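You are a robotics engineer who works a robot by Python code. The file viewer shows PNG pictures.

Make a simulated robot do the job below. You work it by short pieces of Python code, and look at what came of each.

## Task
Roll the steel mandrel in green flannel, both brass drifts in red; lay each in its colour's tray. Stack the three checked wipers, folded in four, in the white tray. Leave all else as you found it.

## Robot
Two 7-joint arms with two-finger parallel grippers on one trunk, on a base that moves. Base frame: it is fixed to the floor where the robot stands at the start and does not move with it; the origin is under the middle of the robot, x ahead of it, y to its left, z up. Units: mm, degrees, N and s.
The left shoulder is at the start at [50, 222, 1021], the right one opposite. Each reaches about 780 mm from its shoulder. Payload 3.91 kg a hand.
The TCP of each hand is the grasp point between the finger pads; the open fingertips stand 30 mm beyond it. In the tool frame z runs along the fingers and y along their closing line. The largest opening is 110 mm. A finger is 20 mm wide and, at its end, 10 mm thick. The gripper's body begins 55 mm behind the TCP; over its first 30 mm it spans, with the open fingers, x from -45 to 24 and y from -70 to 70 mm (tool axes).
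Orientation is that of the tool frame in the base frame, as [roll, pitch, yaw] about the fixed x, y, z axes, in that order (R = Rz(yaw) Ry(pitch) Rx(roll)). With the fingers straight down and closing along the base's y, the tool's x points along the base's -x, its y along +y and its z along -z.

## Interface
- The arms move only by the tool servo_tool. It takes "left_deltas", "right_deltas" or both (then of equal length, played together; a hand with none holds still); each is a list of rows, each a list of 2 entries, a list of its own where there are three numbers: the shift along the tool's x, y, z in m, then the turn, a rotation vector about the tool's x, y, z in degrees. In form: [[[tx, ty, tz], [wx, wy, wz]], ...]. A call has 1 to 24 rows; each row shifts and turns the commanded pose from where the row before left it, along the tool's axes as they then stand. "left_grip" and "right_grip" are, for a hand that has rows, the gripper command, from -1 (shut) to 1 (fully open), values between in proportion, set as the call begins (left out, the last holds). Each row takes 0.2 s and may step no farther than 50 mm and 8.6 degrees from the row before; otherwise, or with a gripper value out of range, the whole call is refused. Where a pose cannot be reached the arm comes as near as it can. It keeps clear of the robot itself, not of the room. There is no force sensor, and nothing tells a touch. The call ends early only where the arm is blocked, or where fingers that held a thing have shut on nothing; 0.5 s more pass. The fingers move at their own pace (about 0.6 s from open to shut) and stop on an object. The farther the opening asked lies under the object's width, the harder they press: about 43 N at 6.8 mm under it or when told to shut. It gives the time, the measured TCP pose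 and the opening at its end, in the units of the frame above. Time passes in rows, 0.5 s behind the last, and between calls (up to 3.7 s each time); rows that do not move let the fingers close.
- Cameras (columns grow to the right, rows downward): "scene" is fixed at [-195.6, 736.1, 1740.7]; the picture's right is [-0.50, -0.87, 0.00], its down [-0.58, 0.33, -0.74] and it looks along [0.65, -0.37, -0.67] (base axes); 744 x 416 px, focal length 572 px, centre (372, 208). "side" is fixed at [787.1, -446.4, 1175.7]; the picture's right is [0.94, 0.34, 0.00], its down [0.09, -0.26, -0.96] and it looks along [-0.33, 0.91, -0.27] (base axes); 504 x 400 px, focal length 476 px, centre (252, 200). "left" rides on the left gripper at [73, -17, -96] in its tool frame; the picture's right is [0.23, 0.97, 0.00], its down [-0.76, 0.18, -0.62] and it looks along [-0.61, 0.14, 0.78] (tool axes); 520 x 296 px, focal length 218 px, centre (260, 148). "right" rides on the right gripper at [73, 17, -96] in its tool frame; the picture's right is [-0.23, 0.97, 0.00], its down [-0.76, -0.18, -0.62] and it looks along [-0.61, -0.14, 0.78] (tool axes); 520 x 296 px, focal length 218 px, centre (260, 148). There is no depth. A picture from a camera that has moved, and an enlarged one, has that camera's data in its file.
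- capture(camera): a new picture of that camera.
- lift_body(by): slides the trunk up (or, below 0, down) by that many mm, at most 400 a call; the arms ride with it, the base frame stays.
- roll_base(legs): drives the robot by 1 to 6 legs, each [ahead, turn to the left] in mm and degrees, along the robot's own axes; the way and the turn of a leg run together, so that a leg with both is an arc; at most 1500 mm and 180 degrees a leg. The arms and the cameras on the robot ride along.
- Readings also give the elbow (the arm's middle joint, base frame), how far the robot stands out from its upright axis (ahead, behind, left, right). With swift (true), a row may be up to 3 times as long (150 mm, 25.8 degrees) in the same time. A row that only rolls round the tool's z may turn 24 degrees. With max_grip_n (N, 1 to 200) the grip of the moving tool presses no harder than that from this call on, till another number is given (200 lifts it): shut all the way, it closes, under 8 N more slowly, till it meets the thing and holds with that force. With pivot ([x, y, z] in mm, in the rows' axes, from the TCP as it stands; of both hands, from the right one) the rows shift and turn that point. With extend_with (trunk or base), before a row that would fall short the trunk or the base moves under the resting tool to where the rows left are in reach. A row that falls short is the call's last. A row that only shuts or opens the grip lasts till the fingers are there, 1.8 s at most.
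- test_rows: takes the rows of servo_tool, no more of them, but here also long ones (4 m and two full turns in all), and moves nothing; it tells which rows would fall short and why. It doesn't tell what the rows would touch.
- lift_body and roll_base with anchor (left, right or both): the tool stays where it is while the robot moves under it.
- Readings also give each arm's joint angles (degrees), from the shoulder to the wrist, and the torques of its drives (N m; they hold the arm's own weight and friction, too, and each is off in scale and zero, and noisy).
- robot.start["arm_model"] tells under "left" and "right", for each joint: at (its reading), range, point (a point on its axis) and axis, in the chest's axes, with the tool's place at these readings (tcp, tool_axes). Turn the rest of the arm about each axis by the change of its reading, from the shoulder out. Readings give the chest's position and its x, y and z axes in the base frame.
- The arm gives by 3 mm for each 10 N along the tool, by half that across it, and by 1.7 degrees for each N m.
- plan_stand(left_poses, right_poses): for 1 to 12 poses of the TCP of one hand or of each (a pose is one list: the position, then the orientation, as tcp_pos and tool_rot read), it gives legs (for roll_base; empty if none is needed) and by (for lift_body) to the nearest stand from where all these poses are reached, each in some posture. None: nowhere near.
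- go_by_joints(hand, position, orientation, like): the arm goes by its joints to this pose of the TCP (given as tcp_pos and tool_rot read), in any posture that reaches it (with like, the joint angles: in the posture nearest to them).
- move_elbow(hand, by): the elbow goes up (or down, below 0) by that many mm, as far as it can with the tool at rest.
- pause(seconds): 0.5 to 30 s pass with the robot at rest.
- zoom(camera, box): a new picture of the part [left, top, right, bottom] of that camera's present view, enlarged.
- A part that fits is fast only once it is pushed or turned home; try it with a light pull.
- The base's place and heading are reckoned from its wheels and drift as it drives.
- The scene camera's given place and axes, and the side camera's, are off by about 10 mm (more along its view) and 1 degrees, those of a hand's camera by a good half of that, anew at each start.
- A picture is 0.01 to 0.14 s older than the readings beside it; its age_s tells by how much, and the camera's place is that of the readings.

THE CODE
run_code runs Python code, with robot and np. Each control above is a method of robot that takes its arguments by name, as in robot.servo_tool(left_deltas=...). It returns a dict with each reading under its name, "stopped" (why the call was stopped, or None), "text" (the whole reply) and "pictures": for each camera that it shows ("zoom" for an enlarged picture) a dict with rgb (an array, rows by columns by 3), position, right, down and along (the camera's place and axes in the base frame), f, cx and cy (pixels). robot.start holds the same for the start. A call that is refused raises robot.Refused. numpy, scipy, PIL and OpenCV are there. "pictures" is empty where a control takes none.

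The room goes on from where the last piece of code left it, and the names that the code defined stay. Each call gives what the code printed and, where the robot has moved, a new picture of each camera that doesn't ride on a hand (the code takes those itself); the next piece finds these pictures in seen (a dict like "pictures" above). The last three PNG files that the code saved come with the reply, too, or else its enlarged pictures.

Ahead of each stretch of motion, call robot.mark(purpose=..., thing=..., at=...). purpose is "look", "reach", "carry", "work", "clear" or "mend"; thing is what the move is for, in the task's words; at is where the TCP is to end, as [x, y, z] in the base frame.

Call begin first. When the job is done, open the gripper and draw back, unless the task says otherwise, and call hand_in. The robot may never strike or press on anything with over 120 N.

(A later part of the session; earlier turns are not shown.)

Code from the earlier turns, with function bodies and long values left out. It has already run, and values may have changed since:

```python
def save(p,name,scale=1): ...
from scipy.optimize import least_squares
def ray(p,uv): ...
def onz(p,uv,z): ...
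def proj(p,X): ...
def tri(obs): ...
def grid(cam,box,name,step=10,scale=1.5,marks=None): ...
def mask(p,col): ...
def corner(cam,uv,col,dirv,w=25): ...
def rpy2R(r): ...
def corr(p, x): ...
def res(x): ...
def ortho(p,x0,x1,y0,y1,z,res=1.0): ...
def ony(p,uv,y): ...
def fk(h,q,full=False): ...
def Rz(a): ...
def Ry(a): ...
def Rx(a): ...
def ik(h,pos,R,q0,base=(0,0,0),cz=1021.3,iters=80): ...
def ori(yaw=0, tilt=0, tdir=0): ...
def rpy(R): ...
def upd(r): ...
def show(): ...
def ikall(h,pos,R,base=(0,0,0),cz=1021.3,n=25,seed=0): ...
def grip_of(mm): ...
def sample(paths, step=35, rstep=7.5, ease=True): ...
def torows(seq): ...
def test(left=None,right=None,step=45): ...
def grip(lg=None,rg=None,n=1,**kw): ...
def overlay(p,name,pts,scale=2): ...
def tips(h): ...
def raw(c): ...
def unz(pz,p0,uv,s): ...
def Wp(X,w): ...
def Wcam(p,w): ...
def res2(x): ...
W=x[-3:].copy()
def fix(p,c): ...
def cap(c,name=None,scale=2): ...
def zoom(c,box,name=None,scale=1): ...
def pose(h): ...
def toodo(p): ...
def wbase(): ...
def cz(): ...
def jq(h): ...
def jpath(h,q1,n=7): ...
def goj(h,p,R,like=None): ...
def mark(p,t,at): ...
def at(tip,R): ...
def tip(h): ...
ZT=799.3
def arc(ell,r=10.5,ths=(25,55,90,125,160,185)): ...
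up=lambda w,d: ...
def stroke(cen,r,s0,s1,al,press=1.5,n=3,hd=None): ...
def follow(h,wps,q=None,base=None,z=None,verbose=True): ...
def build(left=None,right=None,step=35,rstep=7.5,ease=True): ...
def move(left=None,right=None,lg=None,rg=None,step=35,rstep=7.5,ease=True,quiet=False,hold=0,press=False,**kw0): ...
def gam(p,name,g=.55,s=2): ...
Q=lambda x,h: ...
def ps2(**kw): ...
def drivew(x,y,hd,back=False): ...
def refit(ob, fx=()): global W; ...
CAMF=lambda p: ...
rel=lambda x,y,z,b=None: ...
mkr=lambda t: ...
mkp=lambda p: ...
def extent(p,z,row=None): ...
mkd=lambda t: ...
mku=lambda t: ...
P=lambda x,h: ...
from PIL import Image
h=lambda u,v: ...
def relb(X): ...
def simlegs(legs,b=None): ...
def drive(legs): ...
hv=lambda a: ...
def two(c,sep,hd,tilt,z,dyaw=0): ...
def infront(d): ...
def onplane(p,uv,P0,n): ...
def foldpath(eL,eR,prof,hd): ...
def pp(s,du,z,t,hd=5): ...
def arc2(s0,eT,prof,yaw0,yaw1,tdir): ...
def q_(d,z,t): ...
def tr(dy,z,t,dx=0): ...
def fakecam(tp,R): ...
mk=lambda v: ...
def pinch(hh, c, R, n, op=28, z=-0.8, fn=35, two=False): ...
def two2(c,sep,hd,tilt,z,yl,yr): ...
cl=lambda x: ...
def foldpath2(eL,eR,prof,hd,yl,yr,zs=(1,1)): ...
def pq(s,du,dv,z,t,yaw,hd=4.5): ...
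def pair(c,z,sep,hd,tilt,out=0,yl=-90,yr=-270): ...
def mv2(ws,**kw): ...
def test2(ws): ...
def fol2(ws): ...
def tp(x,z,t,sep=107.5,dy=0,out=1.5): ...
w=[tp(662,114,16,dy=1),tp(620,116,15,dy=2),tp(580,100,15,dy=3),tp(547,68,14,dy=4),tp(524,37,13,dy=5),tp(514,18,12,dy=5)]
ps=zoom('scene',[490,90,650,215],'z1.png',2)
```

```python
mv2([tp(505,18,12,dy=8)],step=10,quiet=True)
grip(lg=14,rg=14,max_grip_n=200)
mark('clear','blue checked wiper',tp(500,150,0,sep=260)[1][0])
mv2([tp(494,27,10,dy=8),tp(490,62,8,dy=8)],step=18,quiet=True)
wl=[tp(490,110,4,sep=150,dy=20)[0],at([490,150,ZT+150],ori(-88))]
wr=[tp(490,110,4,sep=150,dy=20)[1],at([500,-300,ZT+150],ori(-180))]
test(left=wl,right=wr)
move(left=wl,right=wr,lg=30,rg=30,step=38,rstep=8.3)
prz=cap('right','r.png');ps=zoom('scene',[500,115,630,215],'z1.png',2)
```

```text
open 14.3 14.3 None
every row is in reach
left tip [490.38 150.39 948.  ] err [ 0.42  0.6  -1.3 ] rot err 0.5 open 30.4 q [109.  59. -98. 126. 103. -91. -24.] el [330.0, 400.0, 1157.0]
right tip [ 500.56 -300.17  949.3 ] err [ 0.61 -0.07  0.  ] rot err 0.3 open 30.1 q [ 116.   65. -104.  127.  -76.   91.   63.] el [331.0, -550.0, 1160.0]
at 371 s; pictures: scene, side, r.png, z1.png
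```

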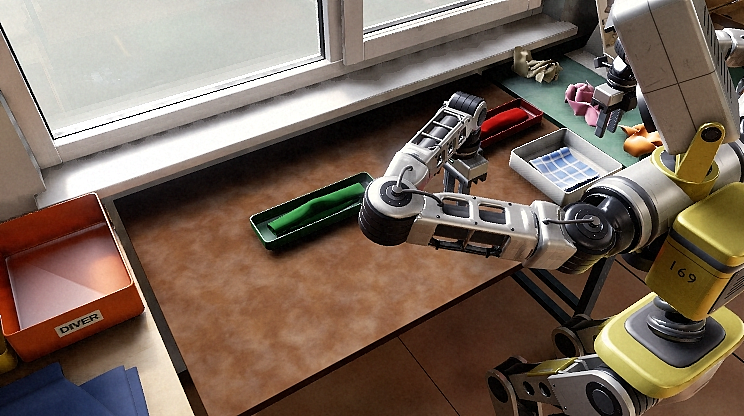

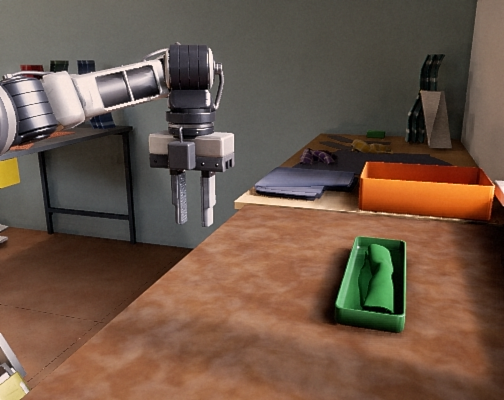

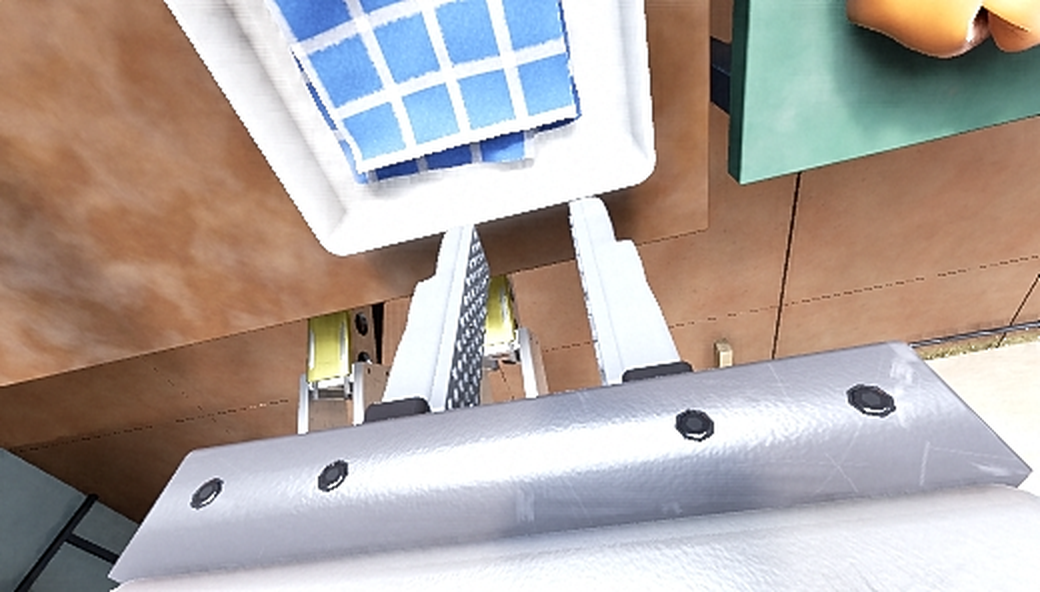

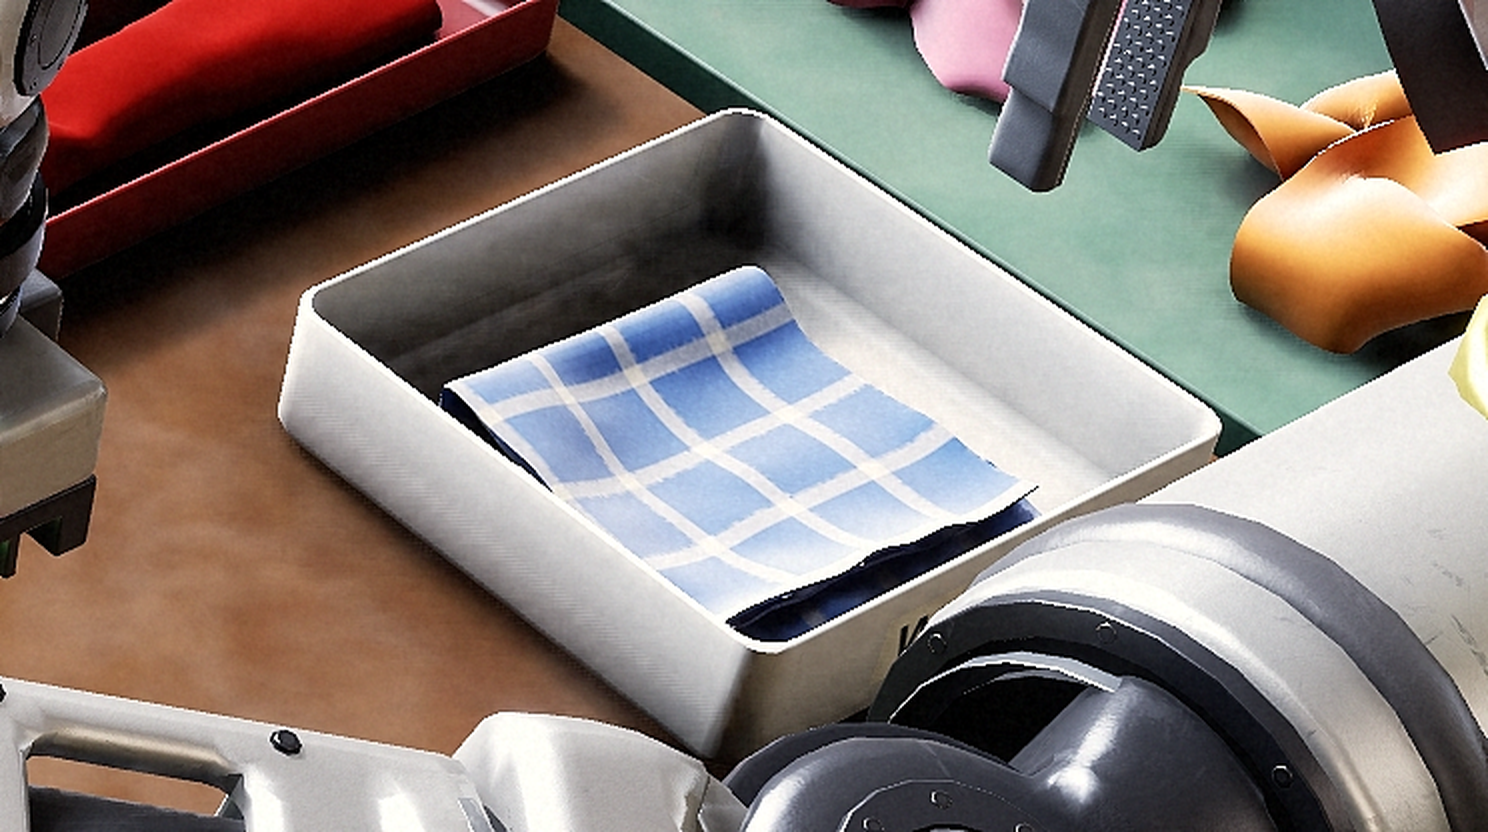

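```python
p1=zoom('side',[292,138,346,176],'z1.png',2);gam(p1,'z1.png',0.5,2)
p2=zoom('side',[342,126,400,166],'z2.png',2);gam(p2,'z2.png',0.5,2)
pd=zoom('side',[225,110,504,225],'z3.png',2);gam(pd,'z3.png',0.6,2)
```

```text
at 371 s; pictures: z1.png, z2.png, z3.png
```

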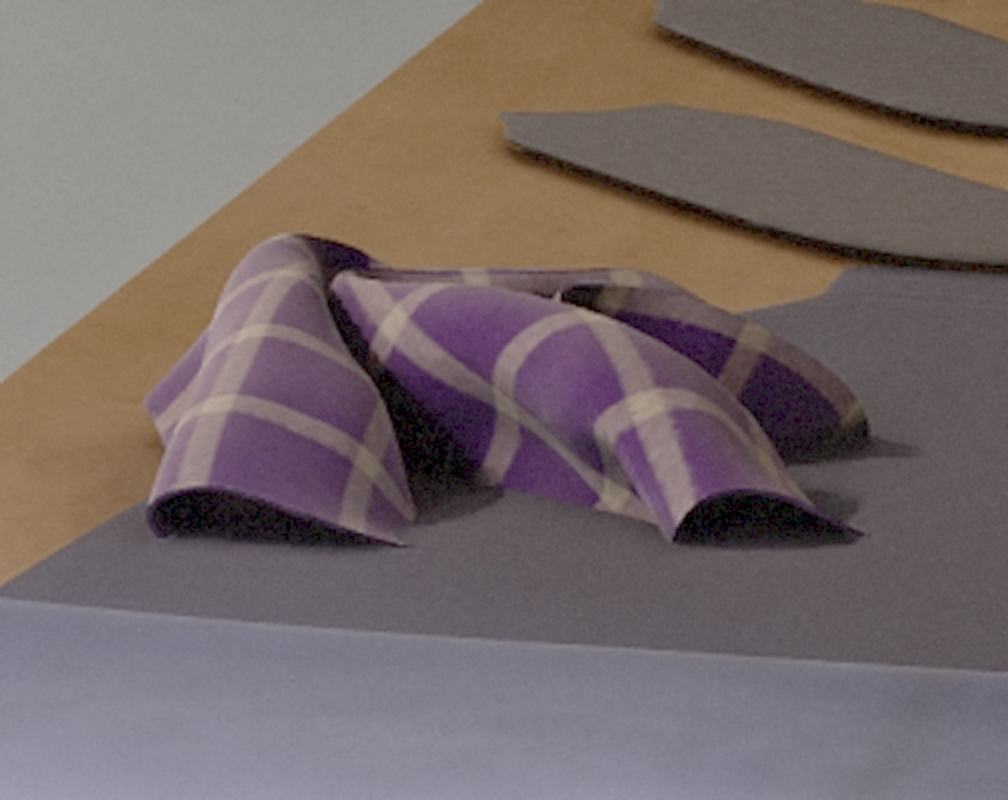

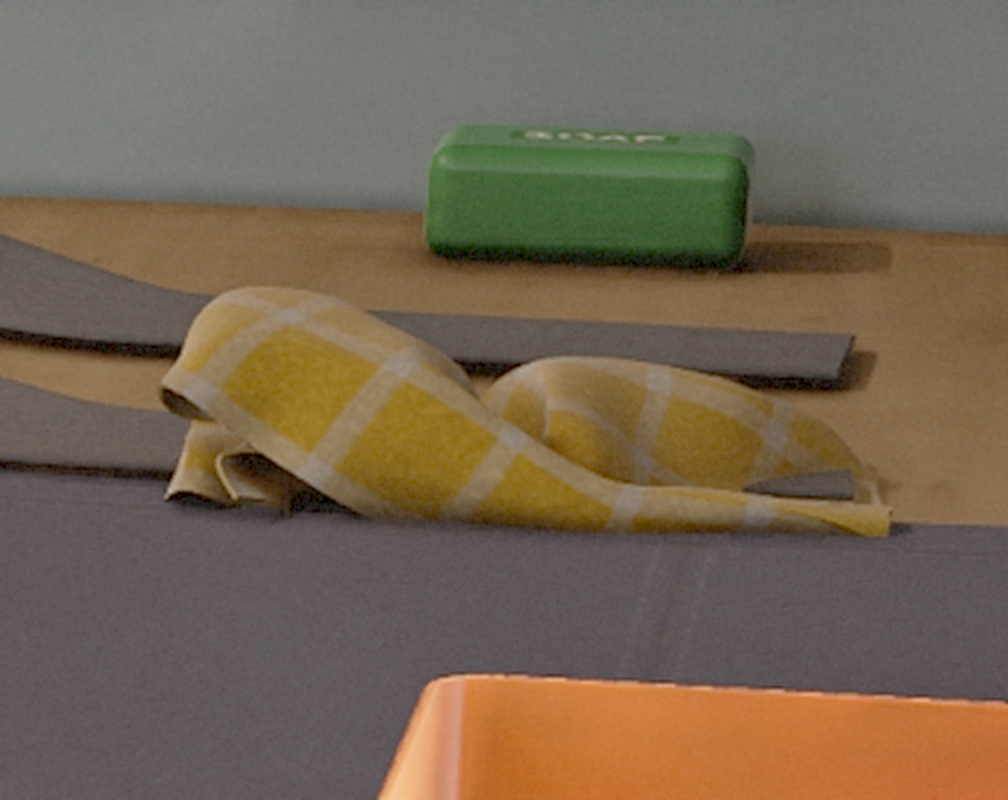

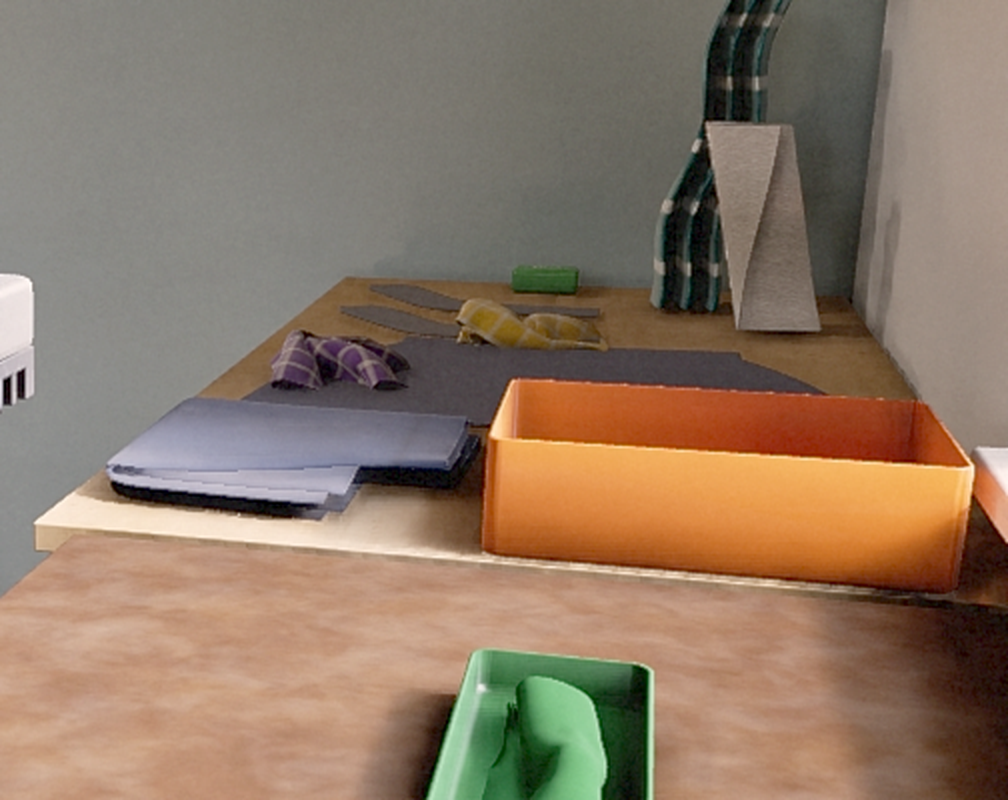

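```python
for nm,p,uv in [('p1',p1,(408,546)),('p2',p1,(865,534)),('p3',p1,(868,440)),('p4',p1,(160,535)),('y1',p2,(888,533)),('y2',p2,(168,500)),('y3',p2,(882,503)),('benchNR',pd,(35,522)),('benchNL',pd,(346,277)),('benchFL',pd,(850,297)),('stand',pd,(737,330))]:
    print(nm,onz(p,h(*uv),801))
pd=cap('side');gam(pd,'d.png',0.55,2)
print(wbase(),cz())
```

```text
p1 [ 405.98 1326.73  801.  ]
p2 [ 492.85 1369.55  801.  ]
p3 [ 475.84 1471.5   801.  ]
p4 [ 354.88 1321.09  801.  ]
y1 [ 677.2  1671.54  801.  ]
y2 [ 501.37 1660.75  801.  ]
y3 [ 672.87 1714.67  801.  ]
benchNR [305.97 754.32 801.  ]
benchNL [ 252.43 2189.24  801.  ]
benchFL [ 974.5  2216.03  801.  ]
stand [ 823.01 1870.34  801.  ]
(np.float64(152.65321178050596), np.float64(-70.71770346260327), np.float64(2.1205141134158603)) 1102.7
at 371 s; pictures: d.png
```

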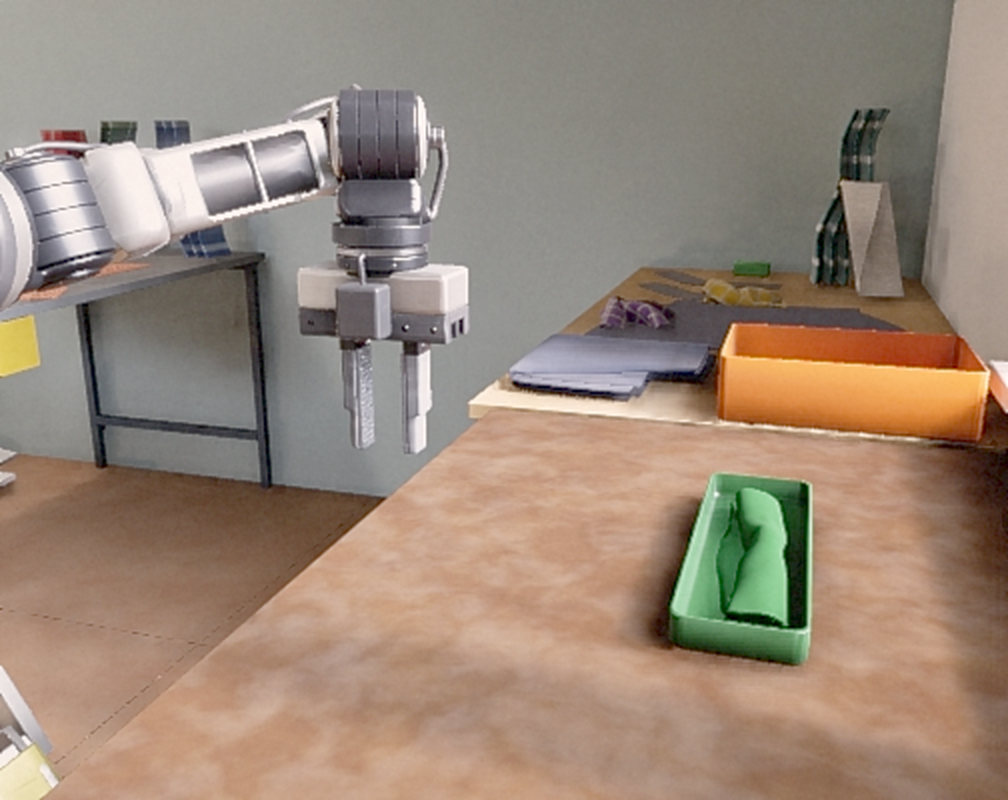

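```python
goal=np.array([15,1385,2.])
mk=lambda v:[[-130,25],[0,v[0]],[v[1],0],[0,v[2]],[100,0]]
s=least_squares(lambda v:simlegs(mk(v))[-1]-goal,[60,1450,-90]);legs=mk(s.x);print(np.array(legs),simlegs(legs))
mark('reach','purple checked wiper',[450,1350,830])
drive(legs)
pl=cap('left','l.png');pr=cap('right','r.png');pd=zoom('side',[130,20,400,230],'z2.png',2)
show()
```

```text
[[-130.     25.  ]
 [   0.     67.22]
 [1489.06    0.  ]
 [   0.    -92.34]
 [ 100.      0.  ]] [[  27.86 -103.27   27.12]
 [  27.86 -103.27   94.34]
 [ -84.94 1381.51   94.34]
 [ -84.94 1381.51    2.  ]
 [  15.   1385.      2.  ]]
None [  -0.02 1373.39    2.14]
left [ 323.5 1591.5  978.2] [-179.8    0.3   91.6] open 30.4 q [109.1  58.5 -97.6 125.5 103.4 -91.2 -23.8] el [182.0, 1844.0, 1157.0]
right [ 331.9 1140.8  979.2] [179.8   0.2  -0.2] open 30.1 q [ 115.3   64.8 -104.   126.9  -76.1   91.2   63. ] el [183.0, 894.0, 1160.0]
base [-14.3, 1368.2, 2.0] chest [-15.1, 1371.2, 1102.7] t 387.9 stopped None
at 388 s; pictures: scene, side, l.png, r.png, z2.png
```

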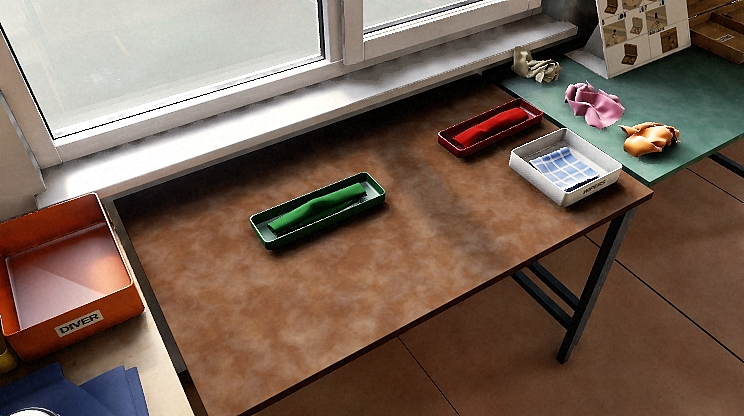

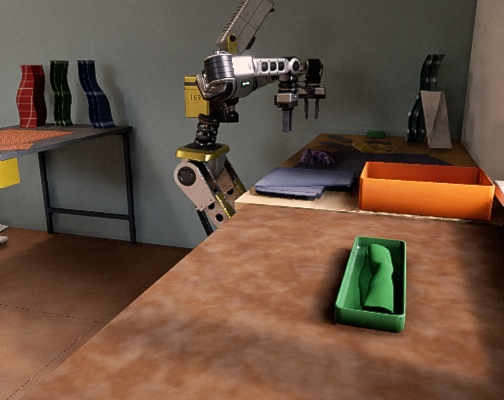

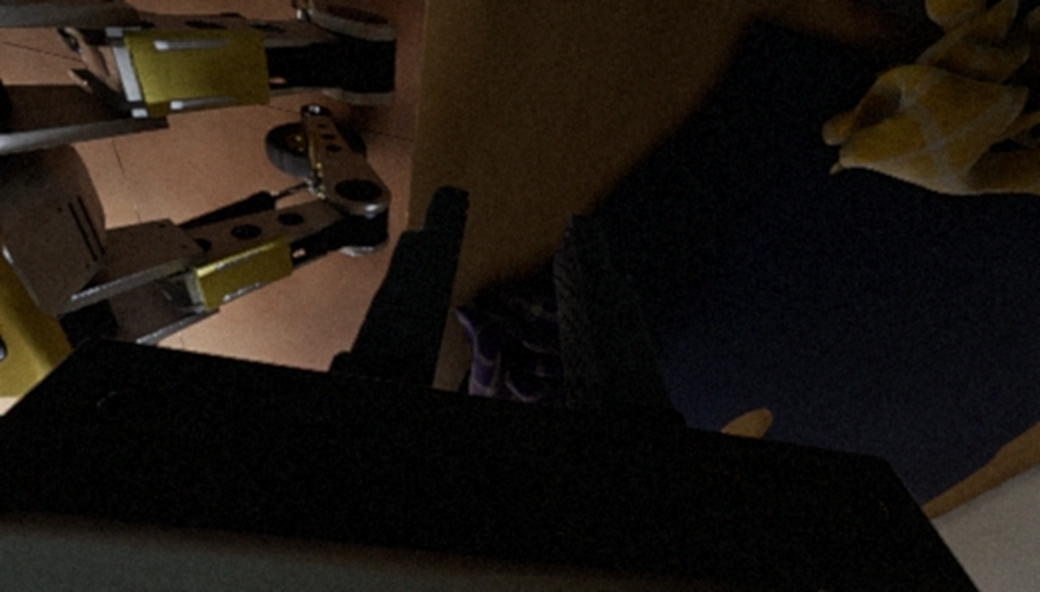

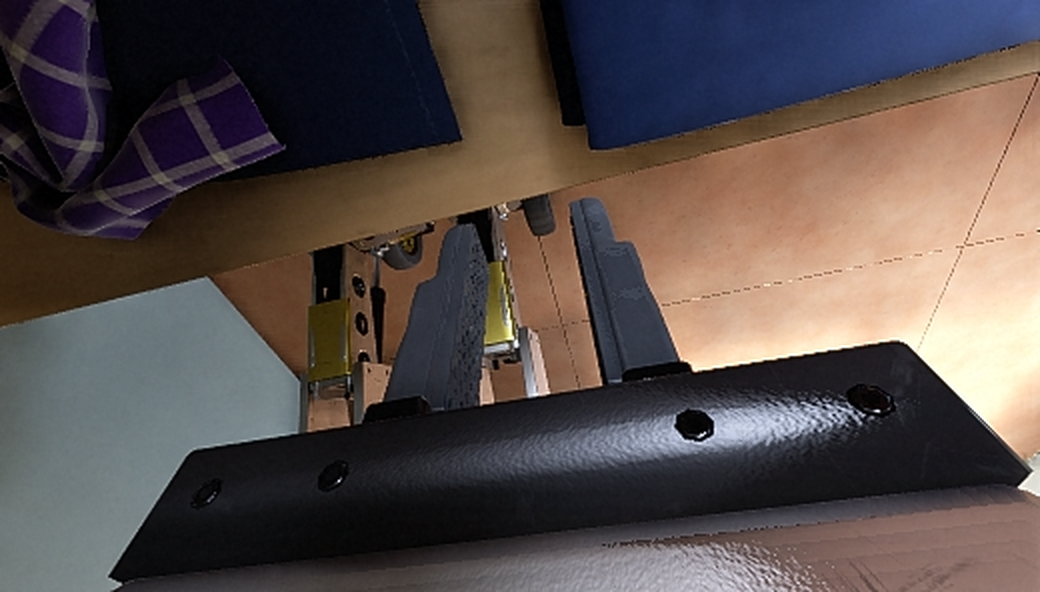

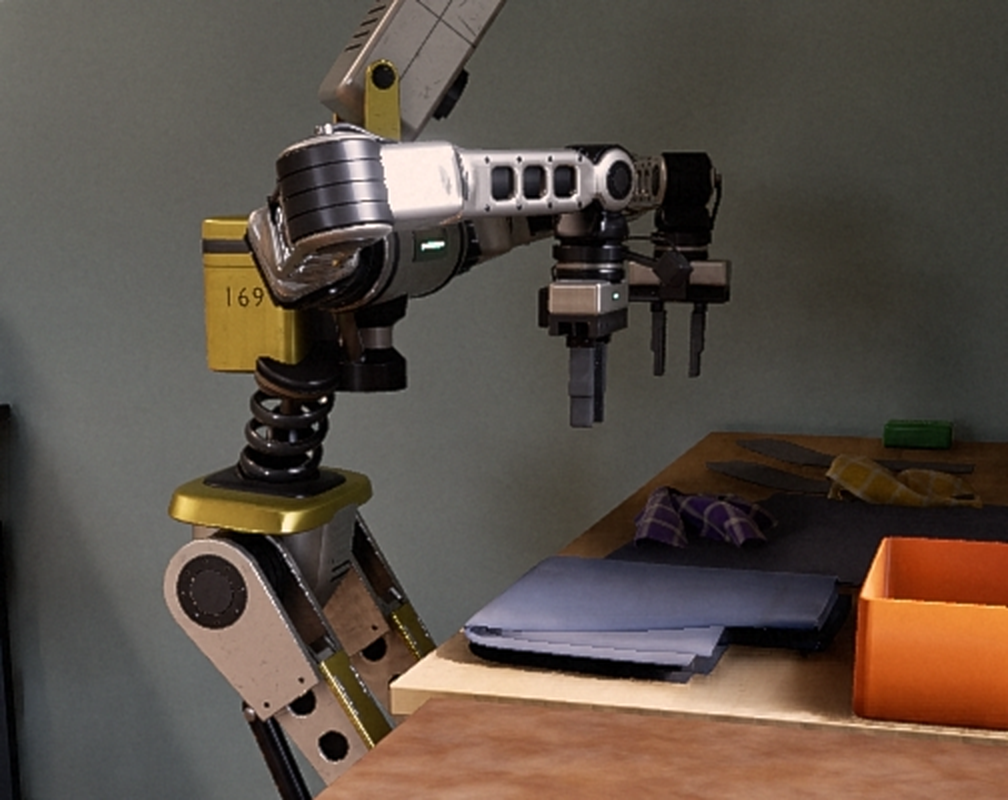

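```python
wl=[at([420,1500,ZT+140],ori(-88))];wr=[at([420,1265,ZT+135],ori(-268))]
test(left=wl,right=wr)
move(left=wl,right=wr,rstep=8.3)
pl=cap('left');pr=cap('right');gam(pl,'l.png',0.5,2);gam(pr,'r.png',0.5,2)
```

```text
every row is in reach
left tip [ 420.36 1500.53  939.8 ] err [0.37 0.37 0.5 ] rot err 0.4 open 30.4 q [105.  34. -98. 103. 102. -88. -22.] el [273.0, 1752.0, 1166.0]
right tip [ 420.09 1264.92  934.7 ] err [ 0.14 -0.03  0.4 ] rot err 0.2 open 30.1 q [ 112.   35. -107.  106.  -74.   82.  157.] el [285.0, 1002.0, 1193.0]
at 391 s; pictures: scene, side, l.png, r.png
```

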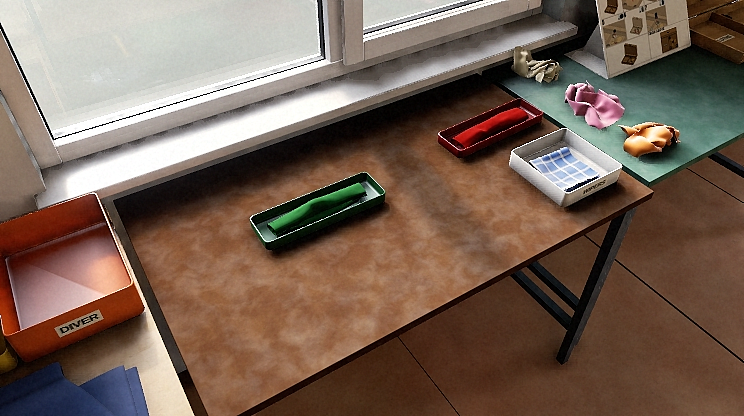

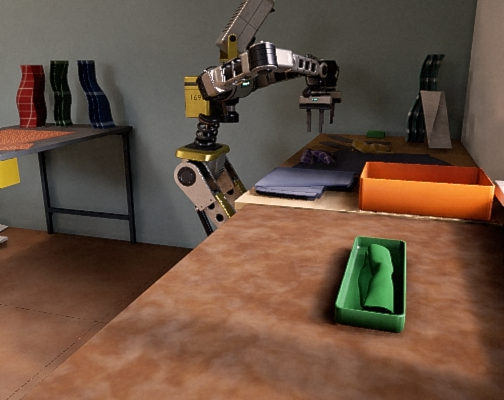

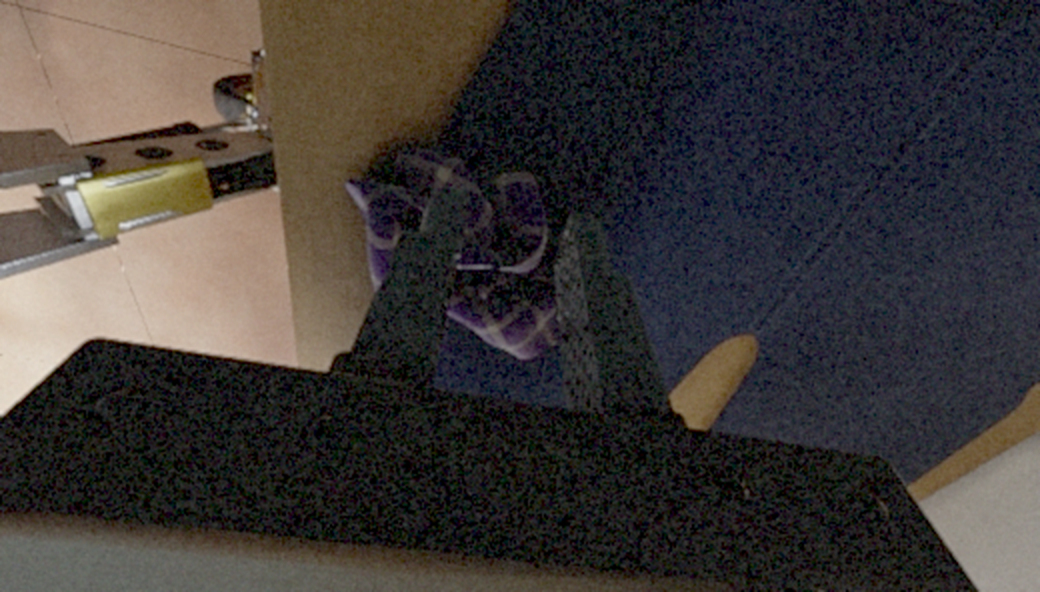

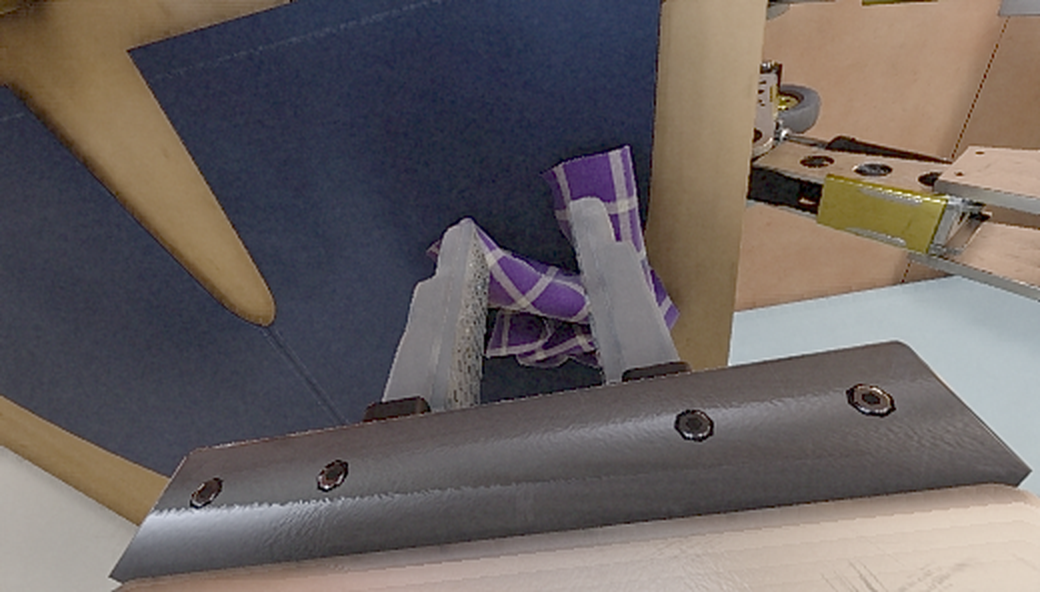

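```python
def zavg(cam,box,name=None,n=8,g=0.55,s=2,gain=None):
    ps_=[zoom(cam,box) for _ in range(n)]
    a=np.mean([p['rgb'].astype(float) for p in ps_],0);p=dict(ps_[0])
    k=gain or 255/np.percentile(a.max(2),97)
    p['rgb']=(255*np.clip(a*k/255,0,1)**g).astype(np.uint8)
    if name: Image.fromarray(p['rgb']).resize((int(a.shape[1]*s),int(a.shape[0]*s)),Image.LANCZOS).save(name)
    return p
plz=zavg('left',[150,60,330,190],'l.png',n=12,g=0.6,gain=4)
prz=zavg('right',[200,60,360,195],'r.png',n=8,g=0.7,gain=2.5)
pdz=zavg('side',[292,138,346,176],'z1.png',n=6,g=0.7)
```

```text
at 391 s; pictures: l.png, r.png, z1.png
```

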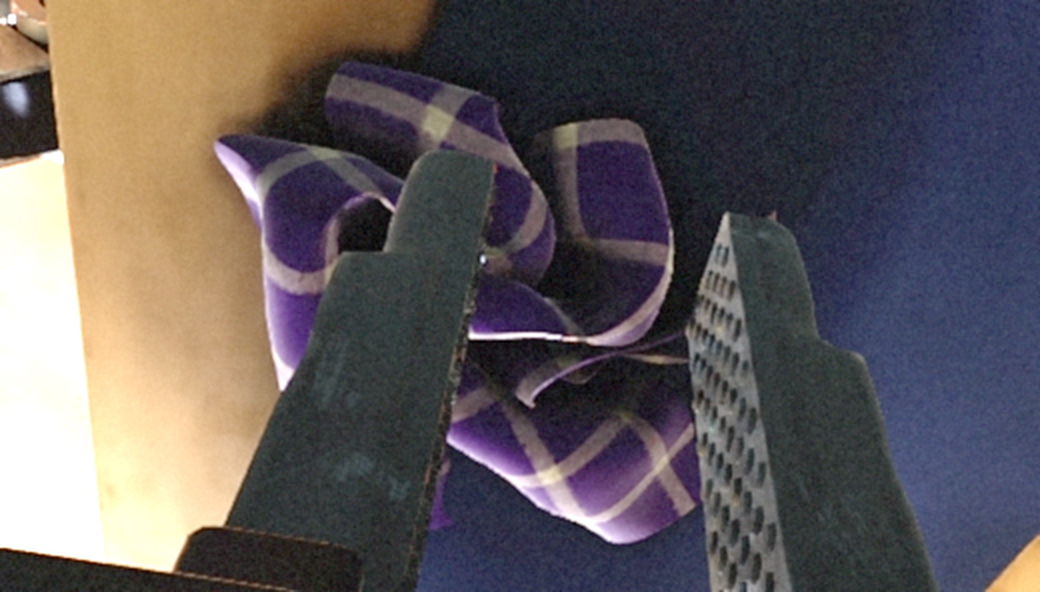

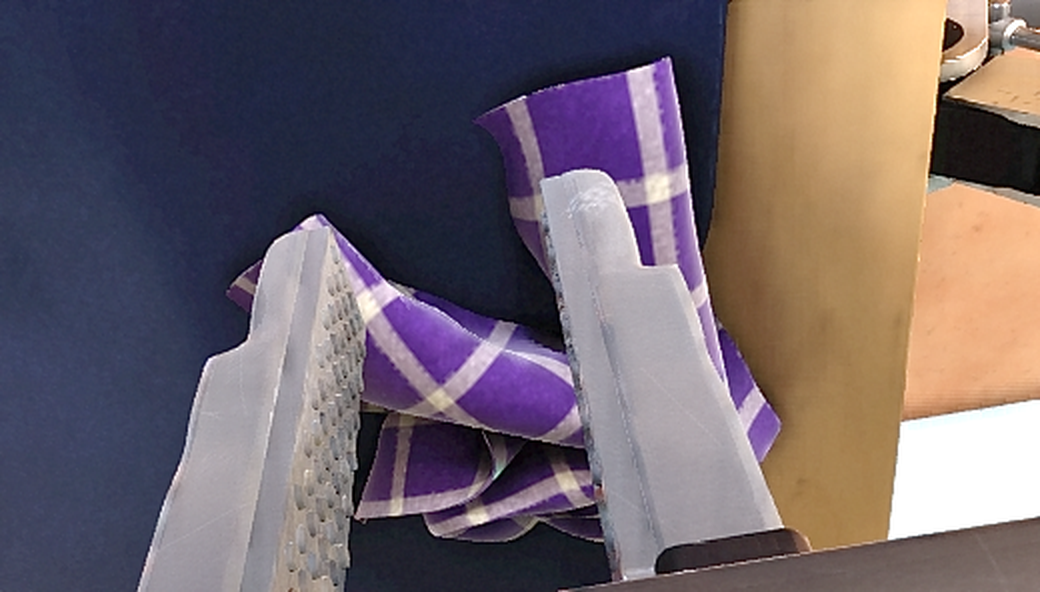

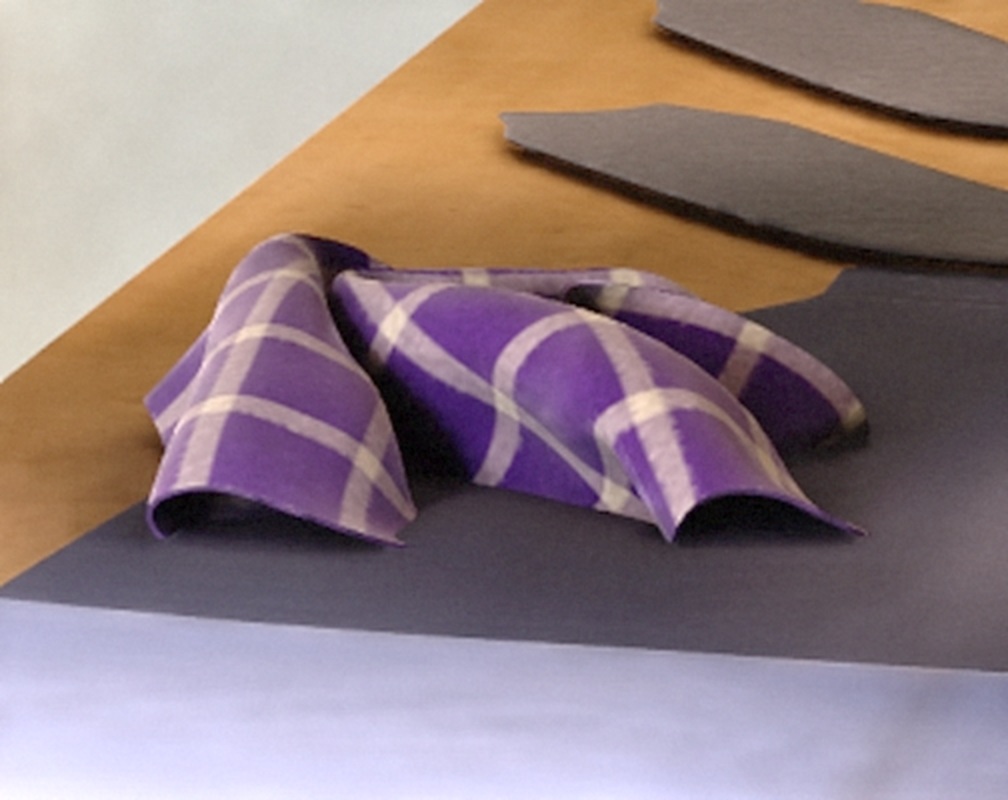

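```python
import time, inspect
show()
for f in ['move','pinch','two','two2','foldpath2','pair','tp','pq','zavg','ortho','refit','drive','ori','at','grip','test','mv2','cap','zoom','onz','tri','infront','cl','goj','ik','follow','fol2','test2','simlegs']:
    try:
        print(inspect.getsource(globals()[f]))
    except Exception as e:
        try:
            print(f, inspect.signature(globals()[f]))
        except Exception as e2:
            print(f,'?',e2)
```

```text
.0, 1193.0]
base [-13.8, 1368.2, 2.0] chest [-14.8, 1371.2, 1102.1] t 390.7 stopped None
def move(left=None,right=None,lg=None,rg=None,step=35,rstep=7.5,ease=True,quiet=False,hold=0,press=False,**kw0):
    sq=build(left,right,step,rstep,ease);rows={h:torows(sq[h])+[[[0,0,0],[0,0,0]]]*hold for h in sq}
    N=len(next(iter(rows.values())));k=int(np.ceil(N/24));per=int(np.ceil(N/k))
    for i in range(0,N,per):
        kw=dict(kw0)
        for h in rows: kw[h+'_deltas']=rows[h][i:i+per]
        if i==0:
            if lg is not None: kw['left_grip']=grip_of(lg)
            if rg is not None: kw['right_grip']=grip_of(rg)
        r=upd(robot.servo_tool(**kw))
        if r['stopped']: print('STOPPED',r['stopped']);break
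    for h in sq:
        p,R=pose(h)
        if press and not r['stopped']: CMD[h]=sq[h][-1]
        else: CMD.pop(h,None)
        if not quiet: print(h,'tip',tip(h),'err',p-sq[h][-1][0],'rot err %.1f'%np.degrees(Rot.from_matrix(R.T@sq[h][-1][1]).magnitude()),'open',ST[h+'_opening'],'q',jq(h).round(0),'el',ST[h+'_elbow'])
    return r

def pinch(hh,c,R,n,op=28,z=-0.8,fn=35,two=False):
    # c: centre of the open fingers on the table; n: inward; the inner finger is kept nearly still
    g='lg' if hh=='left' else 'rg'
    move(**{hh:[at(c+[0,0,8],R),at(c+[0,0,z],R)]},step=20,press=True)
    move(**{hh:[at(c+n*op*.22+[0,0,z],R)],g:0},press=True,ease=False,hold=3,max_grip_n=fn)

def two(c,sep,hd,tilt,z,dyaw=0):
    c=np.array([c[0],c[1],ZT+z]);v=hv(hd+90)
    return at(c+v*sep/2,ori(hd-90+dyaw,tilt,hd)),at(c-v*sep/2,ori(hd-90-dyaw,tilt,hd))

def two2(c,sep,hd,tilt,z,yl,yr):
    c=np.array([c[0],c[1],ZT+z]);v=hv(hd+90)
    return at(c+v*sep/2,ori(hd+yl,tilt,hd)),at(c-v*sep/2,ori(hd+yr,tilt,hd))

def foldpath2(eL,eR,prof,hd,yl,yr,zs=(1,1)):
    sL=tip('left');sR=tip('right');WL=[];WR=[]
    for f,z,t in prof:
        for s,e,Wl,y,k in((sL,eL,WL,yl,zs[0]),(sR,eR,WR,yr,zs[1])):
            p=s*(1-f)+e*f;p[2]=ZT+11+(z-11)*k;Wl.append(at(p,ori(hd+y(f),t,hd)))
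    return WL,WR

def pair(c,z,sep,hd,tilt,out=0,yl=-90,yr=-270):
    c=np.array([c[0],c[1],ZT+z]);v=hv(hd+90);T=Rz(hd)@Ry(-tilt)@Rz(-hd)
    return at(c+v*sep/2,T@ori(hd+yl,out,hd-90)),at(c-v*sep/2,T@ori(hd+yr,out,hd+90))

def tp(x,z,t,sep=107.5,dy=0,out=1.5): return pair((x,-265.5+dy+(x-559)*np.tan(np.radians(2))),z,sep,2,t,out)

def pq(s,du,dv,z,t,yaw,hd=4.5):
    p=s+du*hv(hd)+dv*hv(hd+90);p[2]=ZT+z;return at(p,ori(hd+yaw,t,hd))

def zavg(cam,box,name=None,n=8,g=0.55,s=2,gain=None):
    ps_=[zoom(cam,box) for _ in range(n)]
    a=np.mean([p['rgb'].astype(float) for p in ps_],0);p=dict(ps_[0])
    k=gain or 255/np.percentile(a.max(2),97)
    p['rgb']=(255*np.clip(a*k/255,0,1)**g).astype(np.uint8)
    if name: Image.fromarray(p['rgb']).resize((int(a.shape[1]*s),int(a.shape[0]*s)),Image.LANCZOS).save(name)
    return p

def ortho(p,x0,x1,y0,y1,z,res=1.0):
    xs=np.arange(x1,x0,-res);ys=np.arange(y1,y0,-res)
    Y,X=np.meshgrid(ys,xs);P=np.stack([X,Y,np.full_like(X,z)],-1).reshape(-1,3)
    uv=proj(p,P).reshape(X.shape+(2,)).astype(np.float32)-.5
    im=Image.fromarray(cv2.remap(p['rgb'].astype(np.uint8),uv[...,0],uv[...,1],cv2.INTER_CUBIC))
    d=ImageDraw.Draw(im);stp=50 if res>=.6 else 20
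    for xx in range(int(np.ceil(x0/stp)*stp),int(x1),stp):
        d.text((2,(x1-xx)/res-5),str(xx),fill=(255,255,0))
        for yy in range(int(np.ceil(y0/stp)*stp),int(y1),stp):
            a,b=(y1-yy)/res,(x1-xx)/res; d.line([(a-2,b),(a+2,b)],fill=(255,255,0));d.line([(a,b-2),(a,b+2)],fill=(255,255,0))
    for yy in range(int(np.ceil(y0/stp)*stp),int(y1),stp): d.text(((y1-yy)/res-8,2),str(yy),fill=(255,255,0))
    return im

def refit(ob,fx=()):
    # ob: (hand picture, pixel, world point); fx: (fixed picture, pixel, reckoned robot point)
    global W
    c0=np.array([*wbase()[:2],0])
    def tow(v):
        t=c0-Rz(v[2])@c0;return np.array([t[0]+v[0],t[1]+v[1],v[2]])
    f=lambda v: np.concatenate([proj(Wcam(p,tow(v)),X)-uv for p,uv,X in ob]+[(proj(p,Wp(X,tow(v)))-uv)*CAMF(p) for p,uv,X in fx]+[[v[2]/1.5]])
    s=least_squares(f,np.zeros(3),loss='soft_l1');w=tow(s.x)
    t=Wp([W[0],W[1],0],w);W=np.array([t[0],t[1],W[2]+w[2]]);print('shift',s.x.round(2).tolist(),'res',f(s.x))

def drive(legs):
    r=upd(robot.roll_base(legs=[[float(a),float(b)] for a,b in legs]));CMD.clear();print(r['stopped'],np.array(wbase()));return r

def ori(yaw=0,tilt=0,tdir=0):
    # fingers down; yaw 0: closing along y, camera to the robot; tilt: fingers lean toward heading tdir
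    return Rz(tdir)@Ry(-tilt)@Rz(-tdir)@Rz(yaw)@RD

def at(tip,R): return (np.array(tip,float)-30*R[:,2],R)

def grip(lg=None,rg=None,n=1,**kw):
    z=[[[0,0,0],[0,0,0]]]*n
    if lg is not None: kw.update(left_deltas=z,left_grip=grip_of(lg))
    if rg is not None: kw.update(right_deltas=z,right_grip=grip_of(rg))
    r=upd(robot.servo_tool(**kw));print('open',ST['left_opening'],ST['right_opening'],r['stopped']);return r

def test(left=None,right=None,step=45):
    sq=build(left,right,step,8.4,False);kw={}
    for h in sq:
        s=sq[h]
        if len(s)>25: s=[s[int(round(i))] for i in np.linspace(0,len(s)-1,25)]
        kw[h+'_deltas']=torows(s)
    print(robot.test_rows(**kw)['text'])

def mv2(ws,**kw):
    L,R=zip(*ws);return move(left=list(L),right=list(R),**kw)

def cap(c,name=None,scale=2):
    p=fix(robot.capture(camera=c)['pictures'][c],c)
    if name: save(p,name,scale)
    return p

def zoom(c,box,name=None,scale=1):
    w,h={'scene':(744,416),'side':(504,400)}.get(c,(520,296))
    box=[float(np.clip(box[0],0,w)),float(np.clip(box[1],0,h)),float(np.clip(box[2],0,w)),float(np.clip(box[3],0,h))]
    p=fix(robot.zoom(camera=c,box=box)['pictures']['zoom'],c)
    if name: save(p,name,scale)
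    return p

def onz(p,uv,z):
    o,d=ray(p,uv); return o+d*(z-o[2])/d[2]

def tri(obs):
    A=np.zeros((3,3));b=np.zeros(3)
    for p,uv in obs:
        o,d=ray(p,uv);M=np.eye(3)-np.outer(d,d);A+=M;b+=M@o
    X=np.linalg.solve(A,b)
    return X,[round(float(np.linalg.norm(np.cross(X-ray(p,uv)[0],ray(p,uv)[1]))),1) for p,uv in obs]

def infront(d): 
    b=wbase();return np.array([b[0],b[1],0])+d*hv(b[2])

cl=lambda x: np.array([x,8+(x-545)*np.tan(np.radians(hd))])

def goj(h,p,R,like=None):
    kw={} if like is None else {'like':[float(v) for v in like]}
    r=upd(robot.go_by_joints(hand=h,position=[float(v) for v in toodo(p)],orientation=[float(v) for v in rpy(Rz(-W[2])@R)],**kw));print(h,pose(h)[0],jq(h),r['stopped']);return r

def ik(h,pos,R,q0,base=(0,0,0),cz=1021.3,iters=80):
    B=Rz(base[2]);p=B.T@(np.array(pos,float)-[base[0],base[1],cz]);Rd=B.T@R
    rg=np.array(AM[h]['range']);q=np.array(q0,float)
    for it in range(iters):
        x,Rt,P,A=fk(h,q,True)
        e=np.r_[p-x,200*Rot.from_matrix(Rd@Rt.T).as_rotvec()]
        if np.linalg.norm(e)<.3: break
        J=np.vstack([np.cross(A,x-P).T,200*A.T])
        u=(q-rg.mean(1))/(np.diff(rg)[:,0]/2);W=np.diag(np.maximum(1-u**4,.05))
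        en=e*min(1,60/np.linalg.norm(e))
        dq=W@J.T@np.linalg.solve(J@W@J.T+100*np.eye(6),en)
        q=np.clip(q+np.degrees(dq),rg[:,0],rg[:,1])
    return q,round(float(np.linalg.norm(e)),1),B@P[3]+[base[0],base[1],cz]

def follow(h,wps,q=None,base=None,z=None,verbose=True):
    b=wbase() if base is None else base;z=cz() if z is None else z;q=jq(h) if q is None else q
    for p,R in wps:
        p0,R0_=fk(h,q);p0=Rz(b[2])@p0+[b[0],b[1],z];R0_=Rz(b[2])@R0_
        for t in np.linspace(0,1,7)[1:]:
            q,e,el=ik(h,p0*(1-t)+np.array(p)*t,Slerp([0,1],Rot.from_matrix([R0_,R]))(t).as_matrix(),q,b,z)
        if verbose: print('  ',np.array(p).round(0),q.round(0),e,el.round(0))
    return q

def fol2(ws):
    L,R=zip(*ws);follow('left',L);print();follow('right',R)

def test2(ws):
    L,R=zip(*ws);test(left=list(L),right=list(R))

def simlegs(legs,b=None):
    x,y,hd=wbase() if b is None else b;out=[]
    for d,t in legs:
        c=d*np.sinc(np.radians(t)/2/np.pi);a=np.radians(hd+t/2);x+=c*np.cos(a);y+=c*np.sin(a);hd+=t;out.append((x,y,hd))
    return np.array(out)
at 391 s; pictures: none, as the robot has not moved
```

```python
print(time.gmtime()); print(W, wbase(), tips())
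plz=zavg('left',[0,0,520,296],'a.png',n=8,s=2)
prz=zavg('right',[0,0,520,296],'b.png',n=8,s=2)
pds=zavg('side',[0,0,504,400],'c.png',n=6,s=2)
for p in (plz,prz,pds): print(p['rgb'].shape,p['position'],p['along'],p['f'])
```

```text
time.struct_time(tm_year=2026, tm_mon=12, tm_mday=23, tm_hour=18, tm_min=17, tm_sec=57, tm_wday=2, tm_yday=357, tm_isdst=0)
Traceback (most recent call last):
  File "code180", line 1, in <module>
    print(time.gmtime()); print(W, wbase(), tips())
                                            ~~~~^^
TypeError: tips() missing 1 required positional argument: 'h'
at 391 s; pictures: none, as the robot has not moved
```

```python
print(W, wbase(), tips('left'),tips('right'))
plz=zavg('left',[0,0,520,296],'a.png',n=8,s=2)
prz=zavg('right',[0,0,520,296],'b.png',n=8,s=2)
pds=zavg('side',[0,0,504,400],'c.png',n=6,s=2)
for p in (plz,prz,pds): print(p['rgb'].shape,p['position'],p['along'],p['f'])
```

```text
[19.61  2.24  0.19] (np.float64(0.2832441944988595), np.float64(1373.3869717524033), np.float64(2.1376934584506193)) {'l+1+1': array([ 435.24, 1511.  ,  939.85]), 'l+1-1': array([ 404.86, 1510.05,  939.85]), 'l-1+1': array([ 435.87, 1491.01,  939.75]), 'l-1-1': array([ 405.48, 1490.06,  939.75])} {'r+1+1': array([ 405.44, 1254.35,  934.74]), 'r+1-1': array([ 435.51, 1255.5 ,  934.69]), 'r-1+1': array([ 404.67, 1274.34,  934.71]), 'r-1-1': array([ 434.75, 1275.49,  934.66])}
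(296, 520, 3) [ 405.13 1569.81 1060.74] [ 0.16 -0.61 -0.78] 217.5
(296, 520, 3) [ 408.89 1189.88 1060.57] [ 0.11  0.61 -0.78] 217.5
(400, 504, 3) [ 790.2  -447.6  1173.39] [-0.33  0.91 -0.27] 475.7
at 391 s; pictures: a.png, b.png, c.png
```

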